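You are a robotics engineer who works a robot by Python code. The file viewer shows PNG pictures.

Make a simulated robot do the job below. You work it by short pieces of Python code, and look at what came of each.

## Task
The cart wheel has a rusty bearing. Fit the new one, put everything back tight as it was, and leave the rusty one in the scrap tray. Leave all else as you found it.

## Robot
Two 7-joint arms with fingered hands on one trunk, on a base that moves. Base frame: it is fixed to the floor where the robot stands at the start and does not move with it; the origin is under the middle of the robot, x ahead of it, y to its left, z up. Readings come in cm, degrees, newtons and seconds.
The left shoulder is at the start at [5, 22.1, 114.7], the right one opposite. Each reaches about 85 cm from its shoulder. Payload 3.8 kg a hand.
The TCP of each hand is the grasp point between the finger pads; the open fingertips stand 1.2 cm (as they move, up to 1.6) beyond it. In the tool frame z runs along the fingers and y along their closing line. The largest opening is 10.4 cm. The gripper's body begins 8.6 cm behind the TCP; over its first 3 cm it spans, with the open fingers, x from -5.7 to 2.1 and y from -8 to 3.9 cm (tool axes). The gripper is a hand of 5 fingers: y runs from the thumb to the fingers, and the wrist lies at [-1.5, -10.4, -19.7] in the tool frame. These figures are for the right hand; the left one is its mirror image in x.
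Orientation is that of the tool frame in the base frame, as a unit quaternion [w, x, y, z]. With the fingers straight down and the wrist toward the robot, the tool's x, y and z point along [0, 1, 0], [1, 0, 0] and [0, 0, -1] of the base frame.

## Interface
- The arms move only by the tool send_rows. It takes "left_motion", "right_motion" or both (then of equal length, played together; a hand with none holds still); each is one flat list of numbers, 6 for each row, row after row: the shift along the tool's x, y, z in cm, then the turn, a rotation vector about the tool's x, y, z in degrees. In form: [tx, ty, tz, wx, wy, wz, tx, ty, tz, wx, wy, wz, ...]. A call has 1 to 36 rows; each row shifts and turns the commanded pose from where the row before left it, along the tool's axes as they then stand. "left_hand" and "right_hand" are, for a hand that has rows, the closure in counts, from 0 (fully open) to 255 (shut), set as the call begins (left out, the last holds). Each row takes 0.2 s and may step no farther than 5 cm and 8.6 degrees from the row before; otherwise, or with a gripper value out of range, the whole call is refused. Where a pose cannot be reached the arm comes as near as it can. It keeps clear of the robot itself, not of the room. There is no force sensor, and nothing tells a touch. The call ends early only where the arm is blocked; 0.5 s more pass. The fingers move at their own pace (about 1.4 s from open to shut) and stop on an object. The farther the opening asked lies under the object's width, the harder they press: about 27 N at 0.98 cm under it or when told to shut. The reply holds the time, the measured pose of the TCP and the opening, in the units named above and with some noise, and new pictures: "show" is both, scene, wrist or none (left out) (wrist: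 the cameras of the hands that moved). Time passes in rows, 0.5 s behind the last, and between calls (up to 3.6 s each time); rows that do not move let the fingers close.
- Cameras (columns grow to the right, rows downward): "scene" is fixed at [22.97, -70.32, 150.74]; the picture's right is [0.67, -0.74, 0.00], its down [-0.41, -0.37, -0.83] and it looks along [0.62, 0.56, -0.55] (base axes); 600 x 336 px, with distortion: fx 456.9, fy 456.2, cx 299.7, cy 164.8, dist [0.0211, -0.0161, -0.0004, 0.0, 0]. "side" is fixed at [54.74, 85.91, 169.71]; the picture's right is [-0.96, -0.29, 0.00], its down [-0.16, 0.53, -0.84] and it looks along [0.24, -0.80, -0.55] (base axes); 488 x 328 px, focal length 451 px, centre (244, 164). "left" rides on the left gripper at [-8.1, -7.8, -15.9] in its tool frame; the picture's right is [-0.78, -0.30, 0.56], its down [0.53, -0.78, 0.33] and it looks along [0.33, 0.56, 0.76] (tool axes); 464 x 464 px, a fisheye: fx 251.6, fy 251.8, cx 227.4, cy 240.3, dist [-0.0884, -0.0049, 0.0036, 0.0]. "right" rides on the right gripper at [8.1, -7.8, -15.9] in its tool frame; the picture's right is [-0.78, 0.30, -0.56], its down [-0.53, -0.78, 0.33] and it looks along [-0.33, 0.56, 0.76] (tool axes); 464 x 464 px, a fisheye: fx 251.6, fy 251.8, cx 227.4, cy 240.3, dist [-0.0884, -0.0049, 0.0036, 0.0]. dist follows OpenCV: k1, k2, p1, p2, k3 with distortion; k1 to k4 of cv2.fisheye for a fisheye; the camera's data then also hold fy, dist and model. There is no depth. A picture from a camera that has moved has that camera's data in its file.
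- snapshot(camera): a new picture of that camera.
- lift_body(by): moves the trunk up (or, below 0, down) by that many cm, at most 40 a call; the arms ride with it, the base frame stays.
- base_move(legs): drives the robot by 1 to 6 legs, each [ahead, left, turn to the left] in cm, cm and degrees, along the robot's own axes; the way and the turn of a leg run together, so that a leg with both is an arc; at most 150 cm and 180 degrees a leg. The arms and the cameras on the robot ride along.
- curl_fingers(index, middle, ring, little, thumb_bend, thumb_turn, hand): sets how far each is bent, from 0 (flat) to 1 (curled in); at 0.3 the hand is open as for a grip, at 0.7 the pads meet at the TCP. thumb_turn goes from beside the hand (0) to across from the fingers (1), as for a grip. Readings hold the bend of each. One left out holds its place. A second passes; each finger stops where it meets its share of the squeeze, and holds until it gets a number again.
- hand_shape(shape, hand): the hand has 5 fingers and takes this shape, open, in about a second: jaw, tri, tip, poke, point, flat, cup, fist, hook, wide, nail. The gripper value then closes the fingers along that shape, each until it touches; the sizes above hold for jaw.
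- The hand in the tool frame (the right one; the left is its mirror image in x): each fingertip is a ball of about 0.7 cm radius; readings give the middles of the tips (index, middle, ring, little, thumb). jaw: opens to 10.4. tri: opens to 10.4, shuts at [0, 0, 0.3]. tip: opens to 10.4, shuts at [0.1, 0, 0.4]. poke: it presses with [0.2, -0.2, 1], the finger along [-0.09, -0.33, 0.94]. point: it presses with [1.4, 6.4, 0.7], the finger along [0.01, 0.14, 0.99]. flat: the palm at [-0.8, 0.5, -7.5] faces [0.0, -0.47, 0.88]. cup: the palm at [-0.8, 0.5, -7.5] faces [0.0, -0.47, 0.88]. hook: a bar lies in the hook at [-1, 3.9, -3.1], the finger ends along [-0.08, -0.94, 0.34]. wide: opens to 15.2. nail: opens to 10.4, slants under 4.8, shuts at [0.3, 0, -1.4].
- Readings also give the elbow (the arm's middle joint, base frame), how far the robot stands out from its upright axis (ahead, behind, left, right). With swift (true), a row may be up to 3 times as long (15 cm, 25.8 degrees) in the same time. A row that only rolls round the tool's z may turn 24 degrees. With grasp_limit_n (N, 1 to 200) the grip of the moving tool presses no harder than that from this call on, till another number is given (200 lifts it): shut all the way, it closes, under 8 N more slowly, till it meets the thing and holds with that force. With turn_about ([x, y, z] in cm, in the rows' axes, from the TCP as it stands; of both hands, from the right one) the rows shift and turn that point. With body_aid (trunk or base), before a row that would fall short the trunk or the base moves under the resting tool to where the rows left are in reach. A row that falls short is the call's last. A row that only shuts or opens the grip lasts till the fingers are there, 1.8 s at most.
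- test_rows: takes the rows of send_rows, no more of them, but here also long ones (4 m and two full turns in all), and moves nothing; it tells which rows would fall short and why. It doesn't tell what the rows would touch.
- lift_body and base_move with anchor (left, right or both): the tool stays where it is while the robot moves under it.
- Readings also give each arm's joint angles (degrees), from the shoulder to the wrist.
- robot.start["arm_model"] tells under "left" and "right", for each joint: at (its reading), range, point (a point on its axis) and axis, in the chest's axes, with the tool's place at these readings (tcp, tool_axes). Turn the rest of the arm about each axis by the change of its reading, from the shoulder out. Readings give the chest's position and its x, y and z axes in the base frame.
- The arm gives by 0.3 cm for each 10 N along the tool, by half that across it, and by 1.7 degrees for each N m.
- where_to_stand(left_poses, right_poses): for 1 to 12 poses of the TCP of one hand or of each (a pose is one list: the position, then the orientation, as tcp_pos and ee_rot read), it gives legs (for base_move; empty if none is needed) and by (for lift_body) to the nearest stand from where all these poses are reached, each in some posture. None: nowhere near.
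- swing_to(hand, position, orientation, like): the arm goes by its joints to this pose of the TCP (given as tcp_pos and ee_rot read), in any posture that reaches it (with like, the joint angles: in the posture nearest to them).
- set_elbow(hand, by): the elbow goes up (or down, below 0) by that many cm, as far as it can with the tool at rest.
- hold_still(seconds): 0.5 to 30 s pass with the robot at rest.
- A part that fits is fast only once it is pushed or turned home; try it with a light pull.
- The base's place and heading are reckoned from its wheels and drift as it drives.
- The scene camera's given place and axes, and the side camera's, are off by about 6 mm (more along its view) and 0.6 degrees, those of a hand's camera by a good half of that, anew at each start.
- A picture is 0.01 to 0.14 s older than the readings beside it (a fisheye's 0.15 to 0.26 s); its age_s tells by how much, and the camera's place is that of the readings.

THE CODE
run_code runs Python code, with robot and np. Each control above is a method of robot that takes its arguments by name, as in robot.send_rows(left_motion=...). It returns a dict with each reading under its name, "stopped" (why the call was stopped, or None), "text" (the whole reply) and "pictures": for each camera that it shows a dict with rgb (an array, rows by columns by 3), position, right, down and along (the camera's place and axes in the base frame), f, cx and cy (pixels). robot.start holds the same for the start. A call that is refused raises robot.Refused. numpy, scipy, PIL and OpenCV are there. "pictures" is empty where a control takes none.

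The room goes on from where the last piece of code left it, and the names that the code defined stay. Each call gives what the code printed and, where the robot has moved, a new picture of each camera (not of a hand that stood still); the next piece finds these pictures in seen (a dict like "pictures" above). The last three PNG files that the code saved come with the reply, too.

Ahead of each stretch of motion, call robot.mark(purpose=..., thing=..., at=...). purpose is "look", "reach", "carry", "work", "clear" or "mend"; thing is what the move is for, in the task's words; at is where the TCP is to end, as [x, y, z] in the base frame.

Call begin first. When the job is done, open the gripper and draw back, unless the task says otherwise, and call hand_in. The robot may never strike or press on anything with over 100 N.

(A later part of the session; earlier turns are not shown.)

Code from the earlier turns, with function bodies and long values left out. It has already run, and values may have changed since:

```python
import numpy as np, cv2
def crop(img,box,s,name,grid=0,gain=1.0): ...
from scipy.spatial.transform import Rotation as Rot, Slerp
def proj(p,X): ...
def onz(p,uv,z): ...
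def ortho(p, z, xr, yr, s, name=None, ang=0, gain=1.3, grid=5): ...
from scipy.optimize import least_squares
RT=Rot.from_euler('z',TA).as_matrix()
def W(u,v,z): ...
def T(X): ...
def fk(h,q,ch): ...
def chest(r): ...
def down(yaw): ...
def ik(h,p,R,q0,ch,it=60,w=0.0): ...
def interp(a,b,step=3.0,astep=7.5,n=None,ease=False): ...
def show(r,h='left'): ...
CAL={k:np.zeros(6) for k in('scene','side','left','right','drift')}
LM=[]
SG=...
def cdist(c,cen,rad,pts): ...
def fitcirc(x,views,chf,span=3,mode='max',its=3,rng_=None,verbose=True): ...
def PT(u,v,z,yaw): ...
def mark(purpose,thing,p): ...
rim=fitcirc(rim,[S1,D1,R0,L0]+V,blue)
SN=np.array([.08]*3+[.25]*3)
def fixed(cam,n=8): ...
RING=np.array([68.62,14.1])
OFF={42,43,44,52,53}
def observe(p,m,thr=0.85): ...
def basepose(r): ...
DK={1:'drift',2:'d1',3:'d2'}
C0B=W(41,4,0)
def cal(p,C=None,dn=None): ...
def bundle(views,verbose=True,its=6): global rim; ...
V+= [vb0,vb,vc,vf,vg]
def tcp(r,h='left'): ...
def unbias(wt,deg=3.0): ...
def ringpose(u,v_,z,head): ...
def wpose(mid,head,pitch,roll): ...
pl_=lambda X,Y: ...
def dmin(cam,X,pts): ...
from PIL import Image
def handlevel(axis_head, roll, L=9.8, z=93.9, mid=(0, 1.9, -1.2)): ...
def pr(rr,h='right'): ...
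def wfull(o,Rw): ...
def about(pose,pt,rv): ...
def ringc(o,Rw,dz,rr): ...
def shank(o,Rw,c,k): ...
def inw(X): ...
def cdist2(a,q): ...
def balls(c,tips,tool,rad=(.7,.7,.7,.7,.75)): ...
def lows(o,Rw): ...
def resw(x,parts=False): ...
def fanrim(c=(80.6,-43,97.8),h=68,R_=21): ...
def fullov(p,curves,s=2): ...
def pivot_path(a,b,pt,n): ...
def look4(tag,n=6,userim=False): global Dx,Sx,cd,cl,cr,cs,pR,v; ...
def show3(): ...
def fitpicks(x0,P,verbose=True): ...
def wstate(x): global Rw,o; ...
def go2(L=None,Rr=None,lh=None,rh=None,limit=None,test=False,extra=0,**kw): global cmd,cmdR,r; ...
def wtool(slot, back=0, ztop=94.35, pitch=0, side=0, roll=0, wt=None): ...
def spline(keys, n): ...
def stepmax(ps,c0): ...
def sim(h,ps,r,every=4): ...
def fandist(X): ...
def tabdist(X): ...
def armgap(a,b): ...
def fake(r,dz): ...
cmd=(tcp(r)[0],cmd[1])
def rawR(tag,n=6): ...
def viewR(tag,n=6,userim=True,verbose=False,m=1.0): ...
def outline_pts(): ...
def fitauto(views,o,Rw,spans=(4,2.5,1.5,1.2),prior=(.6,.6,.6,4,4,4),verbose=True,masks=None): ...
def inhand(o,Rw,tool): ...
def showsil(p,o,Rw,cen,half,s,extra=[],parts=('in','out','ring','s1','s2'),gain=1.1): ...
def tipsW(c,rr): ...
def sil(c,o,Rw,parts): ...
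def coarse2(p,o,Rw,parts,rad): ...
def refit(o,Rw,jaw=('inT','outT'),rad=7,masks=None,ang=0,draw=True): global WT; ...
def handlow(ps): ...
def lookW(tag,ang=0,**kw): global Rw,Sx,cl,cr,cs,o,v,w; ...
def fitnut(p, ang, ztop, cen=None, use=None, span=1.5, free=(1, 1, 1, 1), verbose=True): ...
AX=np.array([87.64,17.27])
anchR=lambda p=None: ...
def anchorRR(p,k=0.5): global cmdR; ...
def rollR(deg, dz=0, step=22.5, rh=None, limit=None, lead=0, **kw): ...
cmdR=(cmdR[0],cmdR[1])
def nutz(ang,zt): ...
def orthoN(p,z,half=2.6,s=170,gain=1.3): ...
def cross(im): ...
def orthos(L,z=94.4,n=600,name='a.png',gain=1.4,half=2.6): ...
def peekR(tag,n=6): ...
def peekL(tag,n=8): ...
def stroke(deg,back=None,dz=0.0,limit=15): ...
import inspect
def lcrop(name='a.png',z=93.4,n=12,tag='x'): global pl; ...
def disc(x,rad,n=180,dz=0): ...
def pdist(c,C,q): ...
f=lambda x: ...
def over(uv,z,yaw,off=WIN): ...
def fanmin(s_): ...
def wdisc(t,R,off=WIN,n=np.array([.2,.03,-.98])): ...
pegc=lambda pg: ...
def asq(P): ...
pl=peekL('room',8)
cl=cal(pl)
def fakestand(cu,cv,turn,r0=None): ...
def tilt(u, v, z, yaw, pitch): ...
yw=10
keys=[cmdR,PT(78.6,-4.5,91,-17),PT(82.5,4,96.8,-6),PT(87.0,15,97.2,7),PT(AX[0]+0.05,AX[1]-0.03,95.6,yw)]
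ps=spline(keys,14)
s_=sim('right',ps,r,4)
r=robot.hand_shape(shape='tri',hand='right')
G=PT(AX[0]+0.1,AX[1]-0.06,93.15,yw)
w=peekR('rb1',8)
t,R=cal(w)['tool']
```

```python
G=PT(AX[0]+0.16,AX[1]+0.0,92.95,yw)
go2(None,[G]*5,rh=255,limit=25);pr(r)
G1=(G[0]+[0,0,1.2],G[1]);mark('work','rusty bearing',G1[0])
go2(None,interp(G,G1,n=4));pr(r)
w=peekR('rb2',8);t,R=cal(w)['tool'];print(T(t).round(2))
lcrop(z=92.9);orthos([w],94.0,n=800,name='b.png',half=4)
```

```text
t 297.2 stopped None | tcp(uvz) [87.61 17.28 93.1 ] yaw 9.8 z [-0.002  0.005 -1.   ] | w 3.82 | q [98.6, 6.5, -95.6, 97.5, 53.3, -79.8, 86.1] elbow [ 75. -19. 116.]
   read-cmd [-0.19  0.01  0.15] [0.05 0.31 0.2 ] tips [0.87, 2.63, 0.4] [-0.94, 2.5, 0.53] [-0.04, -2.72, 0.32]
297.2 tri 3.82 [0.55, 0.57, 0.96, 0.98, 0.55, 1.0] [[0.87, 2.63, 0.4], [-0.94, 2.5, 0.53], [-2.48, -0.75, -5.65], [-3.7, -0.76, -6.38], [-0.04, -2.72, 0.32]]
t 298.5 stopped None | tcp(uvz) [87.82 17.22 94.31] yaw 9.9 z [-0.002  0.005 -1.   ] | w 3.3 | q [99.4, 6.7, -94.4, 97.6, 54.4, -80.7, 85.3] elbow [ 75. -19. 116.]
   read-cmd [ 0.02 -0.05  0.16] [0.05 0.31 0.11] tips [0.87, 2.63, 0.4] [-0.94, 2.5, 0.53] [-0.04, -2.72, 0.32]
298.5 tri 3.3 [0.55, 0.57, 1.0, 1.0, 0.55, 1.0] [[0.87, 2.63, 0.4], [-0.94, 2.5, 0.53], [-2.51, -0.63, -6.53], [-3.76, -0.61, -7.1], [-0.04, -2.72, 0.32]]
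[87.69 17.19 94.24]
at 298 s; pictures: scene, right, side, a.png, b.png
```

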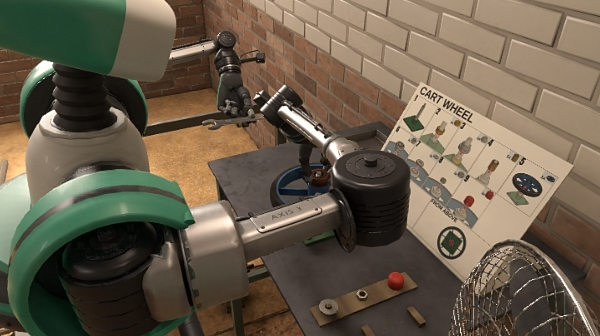

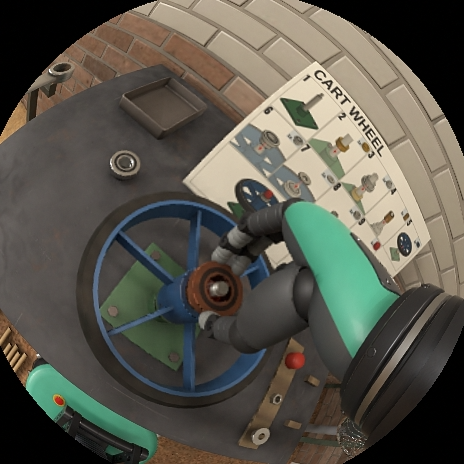

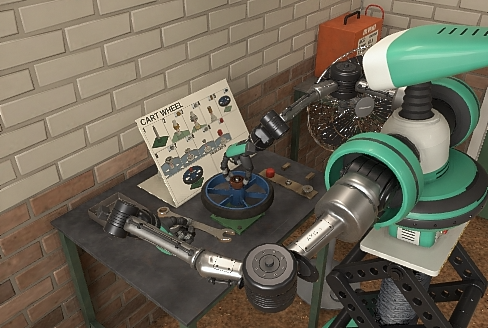

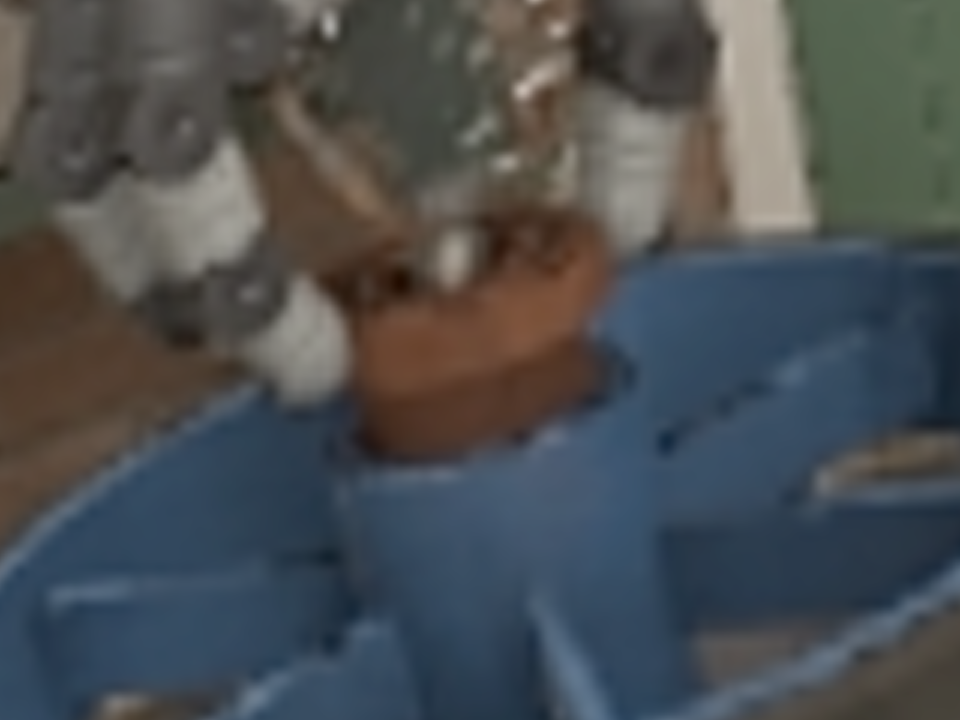

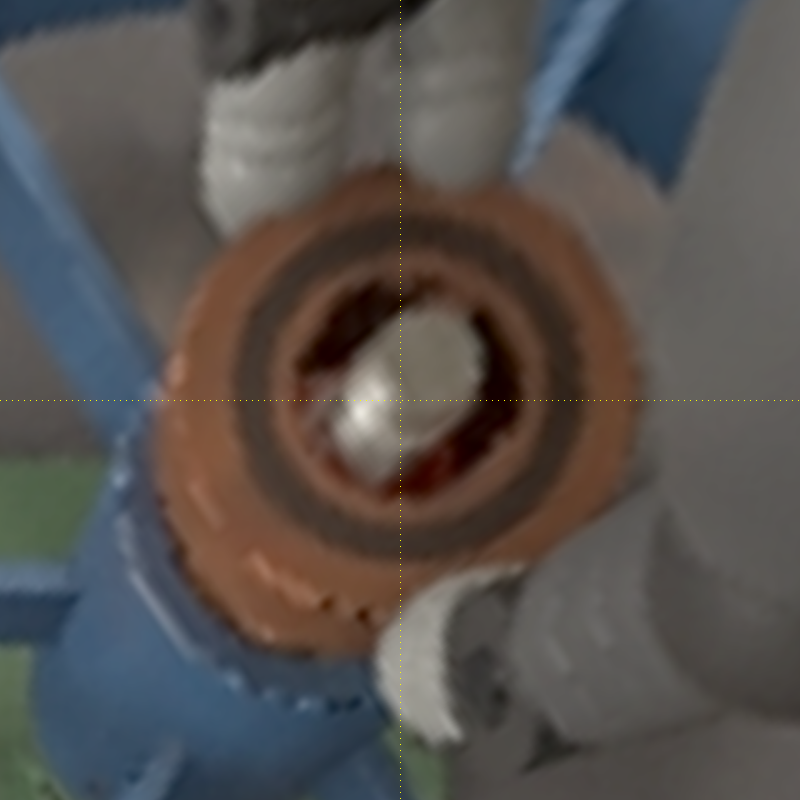

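```python
U1=(cmdR[0]+[0,0,3.3],cmdR[1])
ps=interp(cmdR,U1,n=4)+spline([U1,PT(88.8,18.5,98.8,13),PT(94,24.5,98.8,25)],6)
print(stepmax(ps,cmdR));s_=sim('right',ps,r,5)
mark('carry','rusty bearing',W(112.5,38,83))
go2(None,ps);pr(r)
w=viewR('rb3',10)
orthos([w],92.35,n=800,name='b.png',half=3.2);lcrop(z=92.9)
print(DK,CAL.keys());
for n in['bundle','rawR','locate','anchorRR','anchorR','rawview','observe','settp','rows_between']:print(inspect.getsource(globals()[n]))
```

```text
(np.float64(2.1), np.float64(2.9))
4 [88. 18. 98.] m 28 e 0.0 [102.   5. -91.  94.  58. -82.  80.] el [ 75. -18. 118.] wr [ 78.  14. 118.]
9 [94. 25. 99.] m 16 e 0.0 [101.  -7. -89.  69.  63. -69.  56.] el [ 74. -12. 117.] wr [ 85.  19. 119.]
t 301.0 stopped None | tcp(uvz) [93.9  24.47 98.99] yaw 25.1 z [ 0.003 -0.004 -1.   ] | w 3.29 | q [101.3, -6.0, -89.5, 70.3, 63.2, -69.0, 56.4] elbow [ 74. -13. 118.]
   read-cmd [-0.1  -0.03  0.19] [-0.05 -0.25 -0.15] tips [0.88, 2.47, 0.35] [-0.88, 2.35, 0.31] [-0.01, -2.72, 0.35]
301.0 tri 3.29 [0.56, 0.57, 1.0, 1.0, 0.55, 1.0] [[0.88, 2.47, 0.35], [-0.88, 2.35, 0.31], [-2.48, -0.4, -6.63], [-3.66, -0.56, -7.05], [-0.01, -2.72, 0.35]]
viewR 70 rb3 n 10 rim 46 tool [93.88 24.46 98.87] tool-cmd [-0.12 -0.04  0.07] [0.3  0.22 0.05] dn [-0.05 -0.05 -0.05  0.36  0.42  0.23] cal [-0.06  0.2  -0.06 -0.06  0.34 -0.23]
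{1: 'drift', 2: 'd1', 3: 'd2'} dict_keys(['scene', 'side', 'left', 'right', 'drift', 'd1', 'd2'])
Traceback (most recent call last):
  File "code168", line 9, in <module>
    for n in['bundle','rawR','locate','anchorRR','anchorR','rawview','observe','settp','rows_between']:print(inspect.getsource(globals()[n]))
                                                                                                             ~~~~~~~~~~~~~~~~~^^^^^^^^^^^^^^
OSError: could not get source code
at 301 s; pictures: scene, right, side, b.png, a.png
```

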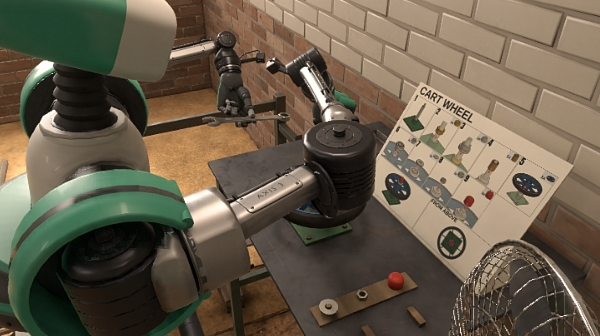

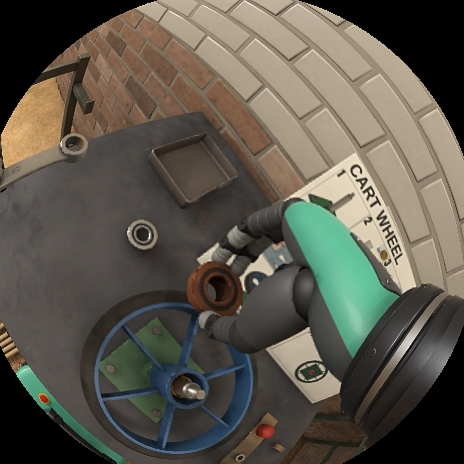

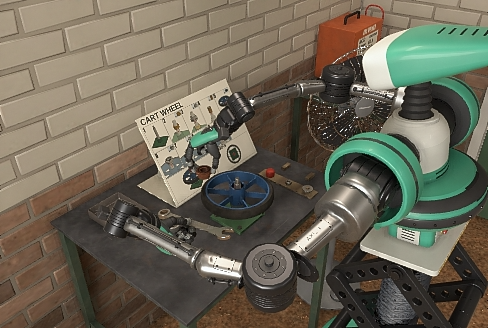

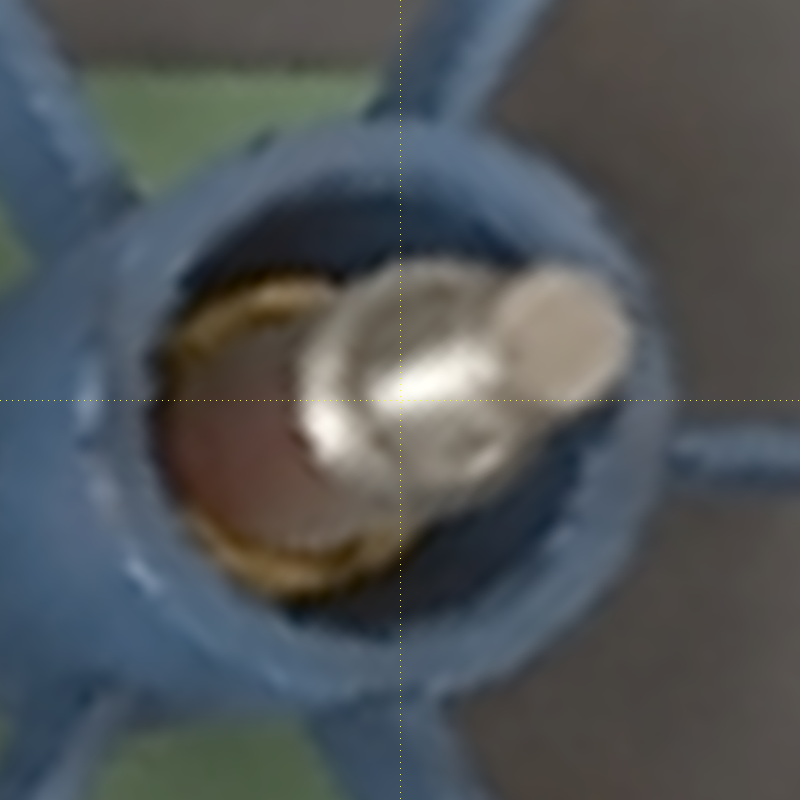

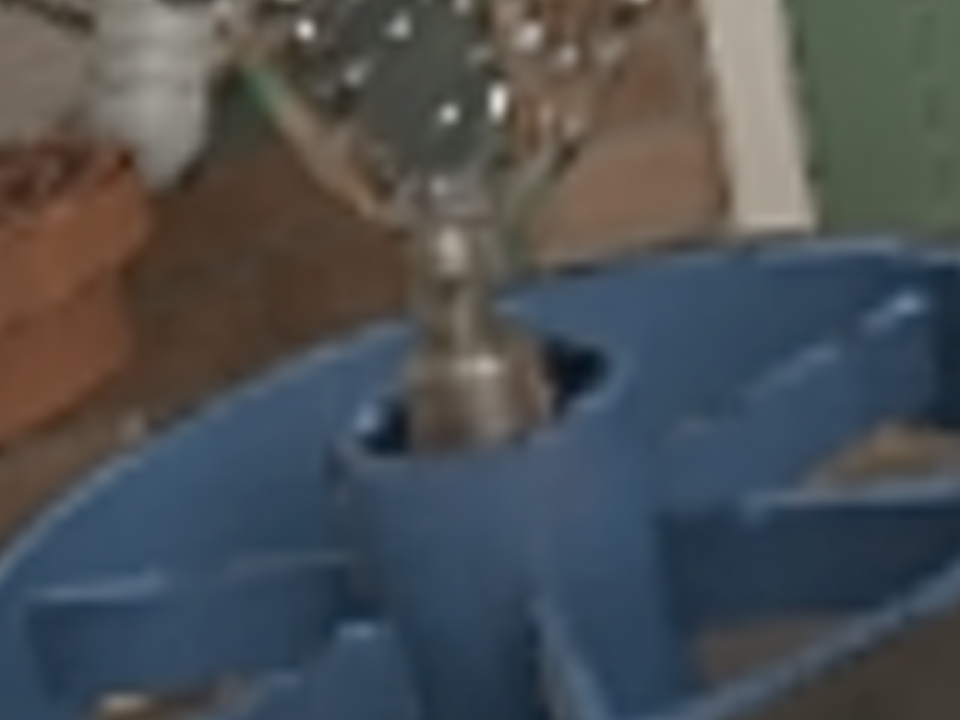

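```python
HUB0=(w,pl)
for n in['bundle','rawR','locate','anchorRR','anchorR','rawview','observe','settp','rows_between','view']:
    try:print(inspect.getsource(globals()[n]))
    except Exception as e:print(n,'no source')
cr=cal(w)
ortho(cr,83.0,(104,130),(26,52),32,'a.png',ang=-22.5,grid=2)
NB=np.array([99.33,33.7])
ims=[ortho(cal(q),82.4,(NB[0]-3.2,NB[0]+3.2),(NB[1]-3.2,NB[1]+3.2),70,None,ang=-22.5,grid=0) for q in(w,V[69],pl)]
Image.fromarray(np.hstack([cross(a) for a in ims])).save('b.png')
```

```text
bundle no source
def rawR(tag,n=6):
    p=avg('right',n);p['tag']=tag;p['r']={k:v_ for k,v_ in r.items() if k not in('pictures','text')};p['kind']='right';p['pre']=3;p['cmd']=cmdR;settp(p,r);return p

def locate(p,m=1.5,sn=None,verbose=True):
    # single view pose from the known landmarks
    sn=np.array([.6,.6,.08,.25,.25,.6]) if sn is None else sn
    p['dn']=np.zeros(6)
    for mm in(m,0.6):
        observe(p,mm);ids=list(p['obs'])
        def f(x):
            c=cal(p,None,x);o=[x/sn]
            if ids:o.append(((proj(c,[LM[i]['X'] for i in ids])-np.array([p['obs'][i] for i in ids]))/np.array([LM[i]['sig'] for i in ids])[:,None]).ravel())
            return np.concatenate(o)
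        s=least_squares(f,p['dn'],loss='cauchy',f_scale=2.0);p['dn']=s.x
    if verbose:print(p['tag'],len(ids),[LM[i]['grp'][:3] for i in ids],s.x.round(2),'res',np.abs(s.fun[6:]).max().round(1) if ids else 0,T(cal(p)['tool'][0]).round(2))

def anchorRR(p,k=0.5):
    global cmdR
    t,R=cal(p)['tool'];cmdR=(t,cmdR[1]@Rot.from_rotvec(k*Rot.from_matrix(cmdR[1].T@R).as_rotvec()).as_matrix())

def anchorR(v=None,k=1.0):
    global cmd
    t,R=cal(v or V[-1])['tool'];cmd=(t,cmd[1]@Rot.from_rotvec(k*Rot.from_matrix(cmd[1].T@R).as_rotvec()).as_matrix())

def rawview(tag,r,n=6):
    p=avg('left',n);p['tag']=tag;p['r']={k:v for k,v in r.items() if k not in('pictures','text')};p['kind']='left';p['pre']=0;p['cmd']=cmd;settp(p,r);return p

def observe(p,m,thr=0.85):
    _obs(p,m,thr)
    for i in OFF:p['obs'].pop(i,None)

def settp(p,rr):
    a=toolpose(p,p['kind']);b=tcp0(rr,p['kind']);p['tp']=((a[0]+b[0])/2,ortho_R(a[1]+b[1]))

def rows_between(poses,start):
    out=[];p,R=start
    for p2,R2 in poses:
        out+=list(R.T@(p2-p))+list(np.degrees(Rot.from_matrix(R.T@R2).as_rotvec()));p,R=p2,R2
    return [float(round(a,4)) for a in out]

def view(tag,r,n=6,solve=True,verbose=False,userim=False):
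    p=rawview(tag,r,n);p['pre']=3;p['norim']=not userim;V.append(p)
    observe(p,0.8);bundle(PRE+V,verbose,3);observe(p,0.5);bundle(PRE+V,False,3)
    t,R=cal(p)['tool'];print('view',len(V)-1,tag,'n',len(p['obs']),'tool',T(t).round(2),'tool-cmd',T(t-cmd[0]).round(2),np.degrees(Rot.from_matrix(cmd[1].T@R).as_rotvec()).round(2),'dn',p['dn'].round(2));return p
at 301 s; pictures: a.png, b.png
```

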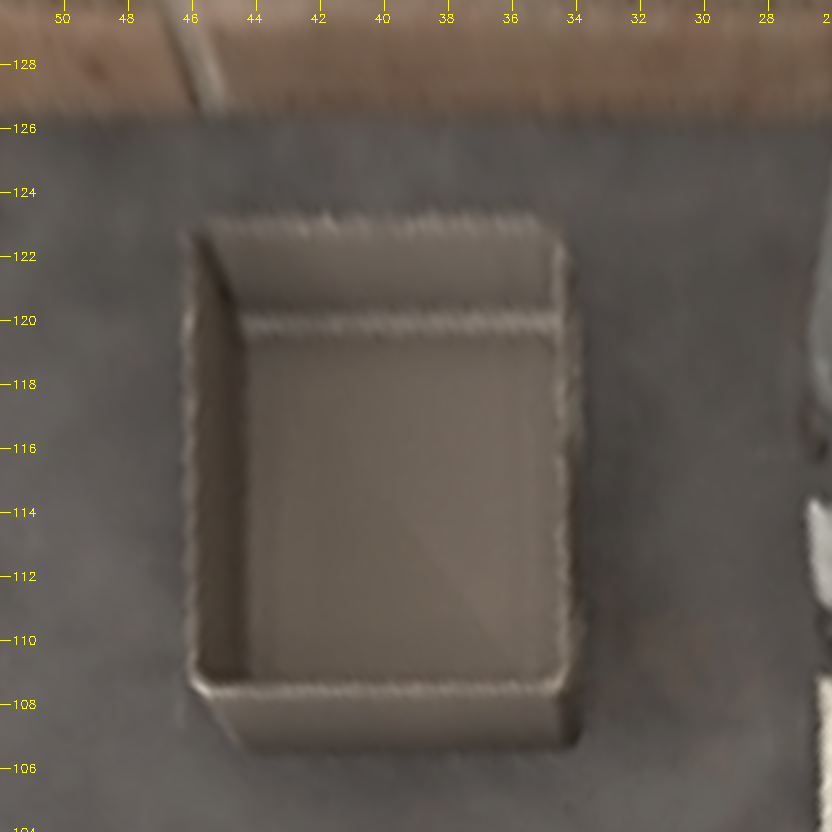

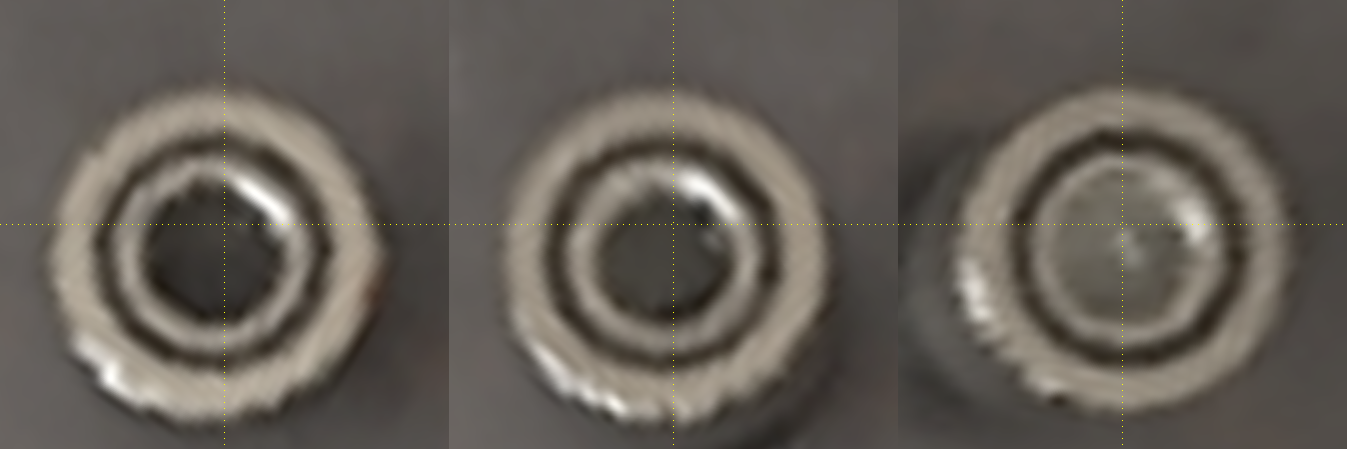

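```python
dark=lambda p:-p['rgb'].astype(float).mean(2)
xb=fitcirc([98.95,33.78,82.45,1.55],[w,V[69],V[68],pl],dark,span=1.5);NB=xb[:2]
xr=fitcirc([*AX,92.95,1.52],[V[69]],dark,span=1.5)
rb=r;print(tcp(r,'right')[0],T(tcp(r,'left')[0]))
mark('carry','rusty bearing',W(113.5,39.5,82.8))
R0_,t0_=basepose(r);r=robot.base_move(legs=[[0.4,-1.2,45]],anchor='right');R1_,t1_=basepose(r);M=R1_@R0_.T
cmd=(t1_+M@(cmd[0]-t0_),M@cmd[1]);show(r,'left');show(r,'right');print(r['stopped'],'base',T(t1_).round(2),r['robot x, y, heading'],'L read-cmd',T(tcp(r)[0]-cmd[0]).round(2),'R',T(tcp(r,'right')[0]-cmdR[0]).round(2));pr(r);pr(r,'left')
```

```text
[98.85 33.82 82.56  1.53] [0.1, 0.21, 0.1, 0.3]
[85.35 18.92 97.68  1.17] [0.43]
[ 96.12102363 -13.3294308   98.99152916] [81.70926212 42.98755267 97.53107172]
t 308.5 stopped None | tcp(uvz) [42.87 59.22 97.53] yaw -165.6 z [ 0.725 -0.674 -0.144] | w 0.03 | q [15.5, 77.7, -3.9, 82.3, 122.6, -102.7, 98.7] elbow [ 12.  45. 110.]
t 308.5 stopped None | tcp(uvz) [94.03 24.5  99.01] yaw 25.1 z [-0.001 -0.002 -1.   ] | w 3.25 | q [102.4, 59.1, -90.7, 117.4, 57.7, -84.5, 79.3] elbow [ 90. -14. 117.]
None base [41.65  2.36  0.  ] [39.38, -13.76, 22.3] L read-cmd [ 0.29 -0.16  0.03] R [0.03 0.   0.21]
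308.5 tri 3.25 [0.56, 0.57, 1.0, 1.0, 0.55, 1.0] [[0.88, 2.47, 0.35], [-0.88, 2.35, 0.31], [-2.48, -0.4, -6.63], [-3.66, -0.56, -7.05], [-0.02, -2.65, 0.38]]
308.5 tri 0.03 [0.7, 0.7, 1.0, 1.0, 0.7, 1.0] [[-0.98, 0.55, 0.38], [0.73, 0.77, 0.19], [2.39, -0.44, -6.57], [3.62, -0.58, -7.01], [-0.18, -0.58, 0.22]]
at 308 s; pictures: scene, left, side
```

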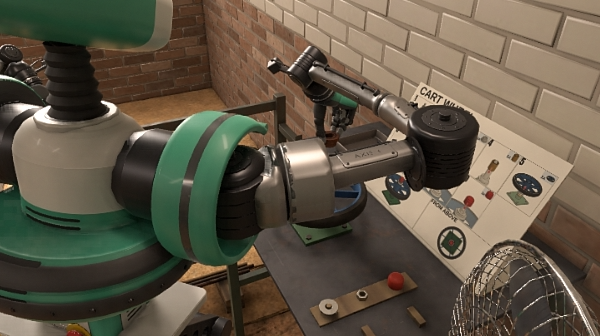

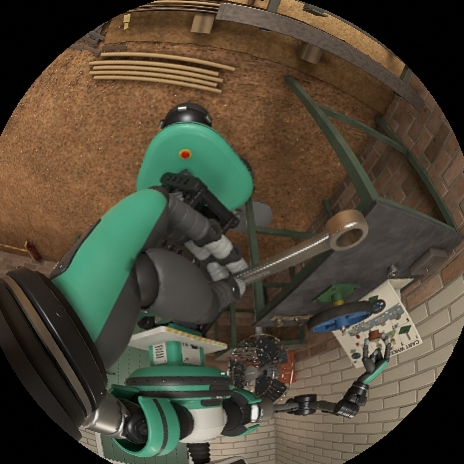

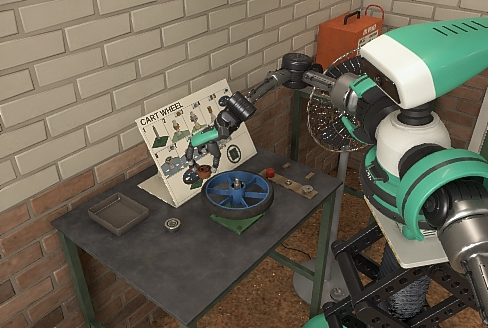

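```python
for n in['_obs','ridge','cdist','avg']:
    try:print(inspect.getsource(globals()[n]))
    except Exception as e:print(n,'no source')
print('rim',rim,'RING',np.shape(RING),AX,C0B,CAL['d2'].round(2),SN,SG)
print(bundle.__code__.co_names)
print([(i,l_['grp'],T(l_['X']).round(1).tolist()) for i,l_ in enumerate(LM) if i not in OFF])
```

```text
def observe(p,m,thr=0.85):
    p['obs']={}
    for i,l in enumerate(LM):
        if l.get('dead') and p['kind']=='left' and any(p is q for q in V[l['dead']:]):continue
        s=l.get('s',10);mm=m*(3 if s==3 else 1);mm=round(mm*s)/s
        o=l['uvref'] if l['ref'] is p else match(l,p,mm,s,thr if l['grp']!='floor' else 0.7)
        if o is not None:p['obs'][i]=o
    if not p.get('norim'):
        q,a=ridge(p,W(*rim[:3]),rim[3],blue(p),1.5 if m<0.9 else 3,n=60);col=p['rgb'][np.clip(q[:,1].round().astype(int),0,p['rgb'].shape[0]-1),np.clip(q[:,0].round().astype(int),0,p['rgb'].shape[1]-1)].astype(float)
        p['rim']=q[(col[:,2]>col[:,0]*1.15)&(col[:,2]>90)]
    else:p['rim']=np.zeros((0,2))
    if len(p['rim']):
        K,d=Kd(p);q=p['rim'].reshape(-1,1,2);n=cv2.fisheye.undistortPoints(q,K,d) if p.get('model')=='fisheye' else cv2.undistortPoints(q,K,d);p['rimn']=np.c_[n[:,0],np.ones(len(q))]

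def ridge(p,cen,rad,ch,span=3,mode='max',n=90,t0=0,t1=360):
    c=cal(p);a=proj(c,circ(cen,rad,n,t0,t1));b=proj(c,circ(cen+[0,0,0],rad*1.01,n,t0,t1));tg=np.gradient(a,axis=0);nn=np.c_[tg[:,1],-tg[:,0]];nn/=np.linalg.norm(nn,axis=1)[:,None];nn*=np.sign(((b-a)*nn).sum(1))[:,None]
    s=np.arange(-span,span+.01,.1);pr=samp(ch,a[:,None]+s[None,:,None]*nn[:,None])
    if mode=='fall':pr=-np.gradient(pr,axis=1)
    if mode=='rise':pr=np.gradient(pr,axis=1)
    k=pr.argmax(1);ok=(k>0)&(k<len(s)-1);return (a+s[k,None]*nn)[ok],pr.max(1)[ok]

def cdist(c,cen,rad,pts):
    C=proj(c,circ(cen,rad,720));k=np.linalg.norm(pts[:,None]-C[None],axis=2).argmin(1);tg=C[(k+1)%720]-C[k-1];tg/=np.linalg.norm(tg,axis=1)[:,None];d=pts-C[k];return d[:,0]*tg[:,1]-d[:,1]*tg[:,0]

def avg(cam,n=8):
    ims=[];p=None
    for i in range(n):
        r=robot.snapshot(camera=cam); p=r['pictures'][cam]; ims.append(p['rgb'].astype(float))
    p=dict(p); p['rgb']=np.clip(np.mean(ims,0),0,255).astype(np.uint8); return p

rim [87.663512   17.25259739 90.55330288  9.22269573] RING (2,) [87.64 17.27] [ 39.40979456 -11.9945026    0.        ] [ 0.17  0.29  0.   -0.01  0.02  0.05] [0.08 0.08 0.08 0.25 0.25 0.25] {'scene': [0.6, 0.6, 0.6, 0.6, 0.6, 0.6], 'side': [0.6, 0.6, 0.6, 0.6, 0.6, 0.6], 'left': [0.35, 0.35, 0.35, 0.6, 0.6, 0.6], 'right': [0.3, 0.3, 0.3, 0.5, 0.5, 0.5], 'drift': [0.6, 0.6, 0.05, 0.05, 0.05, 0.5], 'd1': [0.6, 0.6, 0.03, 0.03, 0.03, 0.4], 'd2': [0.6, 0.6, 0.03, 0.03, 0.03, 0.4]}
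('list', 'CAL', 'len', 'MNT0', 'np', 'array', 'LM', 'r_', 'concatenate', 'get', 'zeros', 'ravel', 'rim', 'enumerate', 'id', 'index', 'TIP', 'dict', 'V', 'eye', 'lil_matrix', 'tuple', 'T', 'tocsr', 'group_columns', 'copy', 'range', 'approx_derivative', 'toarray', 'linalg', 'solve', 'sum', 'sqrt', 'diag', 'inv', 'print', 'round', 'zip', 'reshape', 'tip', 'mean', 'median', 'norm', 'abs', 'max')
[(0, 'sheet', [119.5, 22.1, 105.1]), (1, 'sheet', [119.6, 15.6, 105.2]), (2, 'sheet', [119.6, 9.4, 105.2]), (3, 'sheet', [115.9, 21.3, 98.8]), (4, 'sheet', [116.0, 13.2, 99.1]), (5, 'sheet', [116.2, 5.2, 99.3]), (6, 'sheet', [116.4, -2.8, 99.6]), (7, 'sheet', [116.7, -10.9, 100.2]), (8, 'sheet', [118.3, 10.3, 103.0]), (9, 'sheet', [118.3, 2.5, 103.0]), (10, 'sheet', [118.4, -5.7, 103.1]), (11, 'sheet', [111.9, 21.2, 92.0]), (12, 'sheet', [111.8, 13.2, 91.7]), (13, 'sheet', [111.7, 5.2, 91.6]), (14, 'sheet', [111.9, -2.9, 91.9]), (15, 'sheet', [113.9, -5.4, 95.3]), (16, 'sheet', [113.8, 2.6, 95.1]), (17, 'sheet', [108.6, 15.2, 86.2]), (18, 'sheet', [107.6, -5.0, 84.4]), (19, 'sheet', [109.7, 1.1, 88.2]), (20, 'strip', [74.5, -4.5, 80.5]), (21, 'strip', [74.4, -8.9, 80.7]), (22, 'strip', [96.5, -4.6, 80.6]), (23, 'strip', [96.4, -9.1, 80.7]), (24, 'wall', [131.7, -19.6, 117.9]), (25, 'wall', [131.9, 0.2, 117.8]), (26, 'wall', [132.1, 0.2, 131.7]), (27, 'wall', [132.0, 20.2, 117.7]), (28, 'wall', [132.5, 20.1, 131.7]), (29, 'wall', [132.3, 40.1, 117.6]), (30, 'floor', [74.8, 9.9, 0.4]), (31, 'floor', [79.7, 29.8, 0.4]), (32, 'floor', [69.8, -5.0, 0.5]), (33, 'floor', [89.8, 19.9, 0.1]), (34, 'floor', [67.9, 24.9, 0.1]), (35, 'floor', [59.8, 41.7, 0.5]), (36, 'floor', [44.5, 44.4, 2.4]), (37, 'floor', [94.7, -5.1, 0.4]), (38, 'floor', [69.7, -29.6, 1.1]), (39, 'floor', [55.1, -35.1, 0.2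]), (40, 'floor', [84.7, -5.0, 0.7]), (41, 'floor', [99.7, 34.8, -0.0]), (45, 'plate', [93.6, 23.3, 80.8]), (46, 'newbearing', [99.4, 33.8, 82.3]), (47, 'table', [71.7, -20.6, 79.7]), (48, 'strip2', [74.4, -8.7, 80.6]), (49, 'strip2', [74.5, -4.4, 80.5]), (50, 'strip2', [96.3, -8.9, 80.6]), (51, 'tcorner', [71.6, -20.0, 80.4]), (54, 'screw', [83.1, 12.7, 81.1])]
at 308 s; pictures: none, as the robot has not moved
```

```python
PREK=4;DK[4]='d3';CAL['d3']=CAL['d2'].copy();SG['d3']=SG['d2']
_rawR=rawR
def rawR(tag,n=6):
    p=_rawR(tag,n);p['pre']=PREK;p['norim']=False;p['dn']=np.zeros(6);return p
def resid(p,C,dn):
    c=cal(p,C,dn);ids=list(p['obs']);o=[]
    if ids:o.append(((proj(c,[LM[i]['X'] for i in ids])-np.array([p['obs'][i] for i in ids]))/np.array([LM[i]['sig'] for i in ids])[:,None]).ravel())
    if len(p['rim'])>8:o.append(cdist(c,W(*rim[:3]),rim[3],p['rim'])/0.6)
    return np.concatenate(o) if o else np.zeros(0)
SN2=np.array([.08,.08,.08,.25,.25,.25])
def driftfit(views,ms=(1.5,0.6,0.5)):
    k=DK[PREK];d0=CAL[k].copy();x=np.r_[d0[[0,1,5]],np.zeros(6*len(views))]
    for m_ in ms:
        for p in views:observe(p,m_)
        def f(x):
            C=dict(CAL);C[k]=np.array([x[0],x[1],d0[2],d0[3],d0[4],x[2]])
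            return np.concatenate([(x[:3]-d0[[0,1,5]])/[.8,.8,.8]]+[np.r_[x[3+6*i:9+6*i]/SN2,resid(p,C,x[3+6*i:9+6*i])] for i,p in enumerate(views)])
        s=least_squares(f,x,loss='cauchy',f_scale=2.0,diff_step=None);x=s.x
        CAL[k]=np.array([x[0],x[1],d0[2],d0[3],d0[4],x[2]])
        for i,p in enumerate(views):p['dn']=x[3+6*i:9+6*i]
    print('drift',CAL[k].round(2),'res',np.median(np.abs(s.fun)).round(2))
    for p in views:print(' ',p['tag'],'n',len(p['obs']),'rim',len(p['rim']),'dn',p['dn'].round(2),'tool',T(cal(p)['tool'][0]).round(2))
def locate2(p,m=1.0,sn=np.array([.1,.1,.08,.25,.25,.4])):
    for mm in(m,0.5):
        observe(p,mm);p['dn']=least_squares(lambda x:np.r_[x/sn,resid(p,CAL,x)],p['dn'],loss='cauchy',f_scale=2.0).x
def peekR(tag,n=8):
    p=rawR(tag,n);locate2(p);t,R=cal(p)['tool'];print(tag,'n',len(p['obs']),'rim',len(p['rim']),'tool',T(t).round(2),'tool-cmd',T(t-cmdR[0]).round(2),np.degrees(Rot.from_matrix(cmdR[1].T@R).as_rotvec()).round(2));return p
w=rawR('turned',12);driftfit([w]);VT=[w]
t,R=cal(w)['tool'];print('tool-cmd',T(t-cmdR[0]).round(2),np.degrees(Rot.from_matrix(cmdR[1].T@R).as_rotvec()).round(2))
print(fitcirc(xb,[w],dark,span=1.5,verbose=False).round(2))
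ims=[ortho(cal(q),82.56,(NB[0]-3.2,NB[0]+3.2),(NB[1]-3.2,NB[1]+3.2),70,None,ang=-22.5,grid=0) for q in(w,HUB0[0])]
Image.fromarray(np.hstack([cross(a) for a in ims])).save('b.png');orthos([w,HUB0[0]],92.2,n=500,name='a.png',half=3.2)
crop(w['rgb'],(170,240,270,340),8,'c.png',gain=1.3)
```

```text
drift [ 0.17  0.31  0.   -0.01  0.02 -0.28] res 0.51
  turned n 11 rim 49 dn [-0.    0.   -0.1   0.02  0.08  0.03] tool [94.08 24.21 98.89]
tool-cmd [ 0.08 -0.29  0.09] [0.1  0.03 0.25]
[ 87.94  29.83 106.04   0.42]
at 308 s; pictures: b.png, a.png, c.png
```

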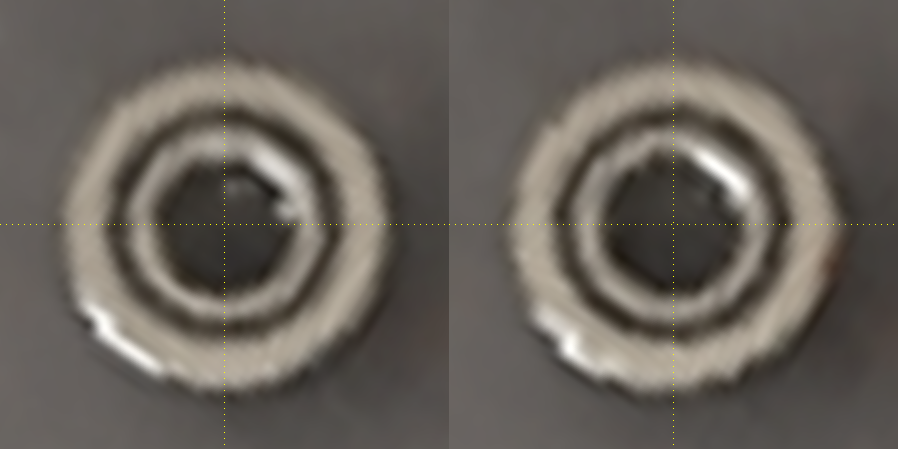

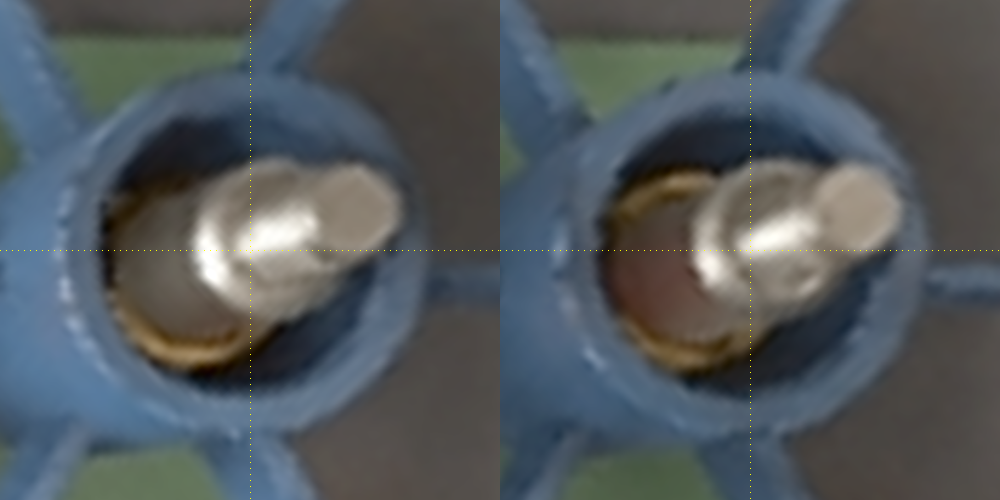

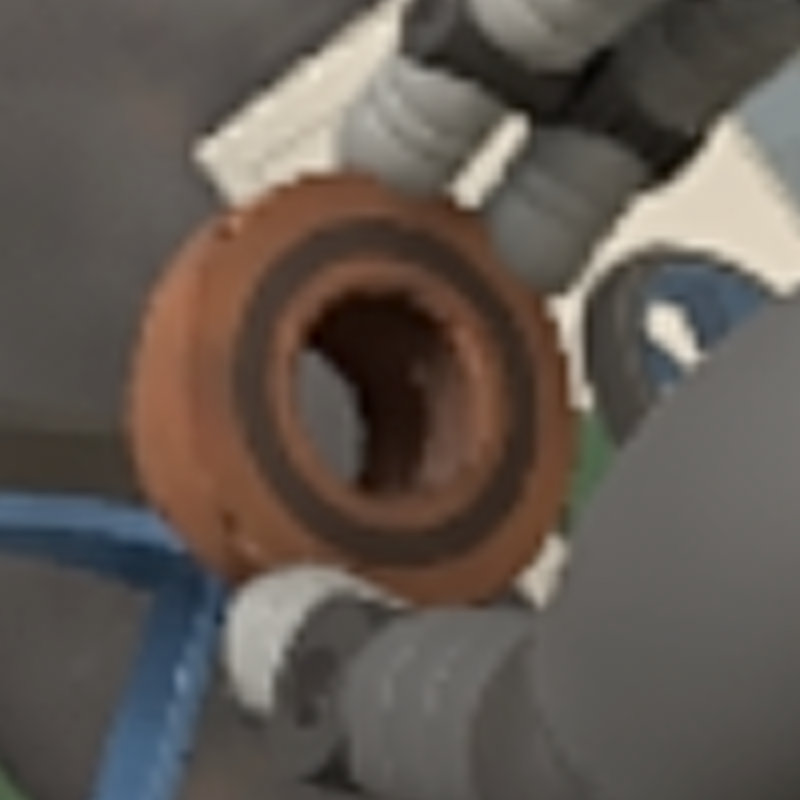

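```python
cmdR=(cmdR[0]+RT@np.array([0.1,-0.27,0]),cmdR[1]@Rot.from_rotvec(np.radians([0,0,.2])).as_matrix())
for pt in(0,6):
    TR=tilt(112.8,39.0,83.1+pt*.03,42,pt)
    keys=[cmdR,tilt(102,31.5,96,33,pt/2),tilt(110.3,37.3,89,41,pt),TR]
    ps=spline(keys,14);print(stepmax(ps,cmdR));s_=sim('right',ps,r,3);go2(None,ps,test=True)
print([T(p_[0]).round(1).tolist() for p_ in ps])
```

```text
(np.float64(2.3), np.float64(1.8))
2 [98. 28. 98.] m 39 e 0.0 [100.  53. -92. 103.  57. -76.  70.] el [ 90. -11. 117.] wr [ 90.  22. 117.]
5 [103.  32.  95.] m 49 e 0.0 [ 98.  45. -92.  86.  60. -66.  58.] el [ 90.  -7. 116.] wr [ 95.  25. 115.]
8 [108.  36.  92.] m 55 e 0.0 [ 94.  36. -92.  65.  65. -56.  43.] el [ 89.  -2. 114.] wr [101.  28. 112.]
11 [112.  38.  87.] m 38 e 0.0 [ 88.  24. -90.  40.  71. -47.  27.] el [ 87.   3. 111.] wr [105.  30. 106.]
13 [113.  39.  83.] m 9 e 0.1 [ 85.   9. -84.  11.  79. -41.   8.] el [ 82.   9. 110.] wr [106.  31. 103.]
14 rows: every row is in reach
right fingertips at the last pose, as now bent (base frame): [[120.9, -5.4, 82.9], [121.4, -7.1, 82.9], [119.3, -9.5, 89.9], [119.5, -10.7, 90.4], [116.3, -8.0, 83.0]]
(np.float64(2.3), np.float64(1.9))
2 [98. 28. 98.] m 39 e 0.0 [100.  54. -92. 105.  56. -76.  72.] el [ 90. -11. 117.] wr [ 89.  22. 117.]
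5 [103.  32.  95.] m 50 e 0.0 [ 97.  47. -93.  89.  55. -65.  62.] el [ 90.  -8. 116.] wr [ 94.  25. 114.]
8 [108.  36.  92.] m 54 e 0.0 [ 93.  40. -93.  72.  57. -53.  51.] el [ 89.  -4. 114.] wr [ 99.  27. 110.]
11 [112.  38.  87.] m 50 e 0.0 [ 88.  30. -93.  52.  62. -42.  39.] el [ 88.   0. 111.] wr [103.  29. 105.]
13 [113.  39.  83.] m 35 e 0.0 [ 84.  23. -92.  37.  67. -37.  30.] el [ 86.   3. 110.] wr [105.  30. 102.]
14 rows: every row is in reach
right fingertips at the last pose, as now bent (base frame): [[121.0, -5.3, 83.4], [121.5, -7.1, 83.4], [118.7, -9.7, 90.0], [118.9, -11.0, 90.5], [116.4, -7.9, 82.9]]
[[95.1, 25.2, 98.5], [96.7, 26.7, 98.1], [98.3, 28.2, 97.5], [99.9, 29.7, 96.9], [101.5, 31.1, 96.2], [103.2, 32.4, 95.4], [104.9, 33.7, 94.4], [106.5, 34.8, 93.2], [108.0, 35.8, 91.8], [109.4, 36.7, 90.3], [110.6, 37.5, 88.6], [111.5, 38.1, 86.6], [112.3, 38.7, 84.6], [112.8, 39.0, 83.3]]
at 308 s; pictures: scene, side
```

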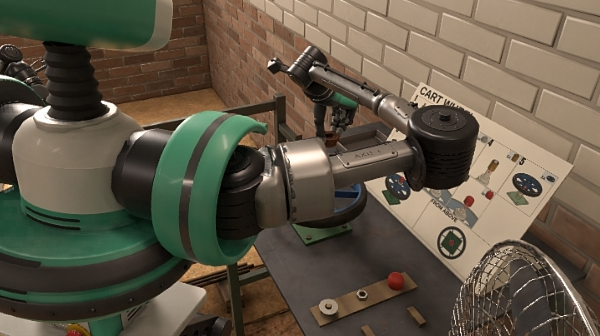

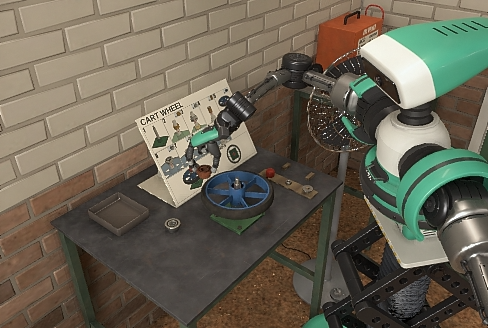

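```python
pt=6;TR=tilt(113.3,39.5,83.35,42,pt)
keys=[cmdR,tilt(102,31.8,96,33,pt/2),tilt(111,38,89,41,pt),TR]
ps=spline(keys,14);mark('carry','rusty bearing',TR[0]);go2(None,ps);pr(r)
w=peekR('tray0');crop(w['rgb'],(130,190,330,390),4,'a.png',gain=1.3)
Sd=fixed('side',12);crop(Sd['rgb'],(80,170,180,250),9,'b.png',gain=1.3)
```

```text
t 311.9 stopped None | tcp(uvz) [113.03  40.04  83.57] yaw 42.1 z [ 0.078  0.074 -0.994] | w 3.24 | q [83.4, 20.6, -88.0, 34.1, 66.4, -37.2, 27.4] elbow [ 85.   4. 109.]
   read-cmd [-0.27  0.54  0.22] [-0.17  0.18 -0.11] tips [0.88, 2.47, 0.35] [-0.88, 2.35, 0.31] [-0.02, -2.65, 0.38]
311.9 tri 3.24 [0.56, 0.57, 1.0, 1.0, 0.55, 1.0] [[0.88, 2.47, 0.35], [-0.88, 2.35, 0.31], [-2.48, -0.4, -6.63], [-3.66, -0.56, -7.05], [-0.02, -2.65, 0.38]]
tray0 n 0 rim 0 tool [113.16  39.55  83.5 ] tool-cmd [-0.14  0.05  0.15] [-0.03  0.11  0.29]
at 312 s; pictures: scene, right, side, a.png, b.png
```

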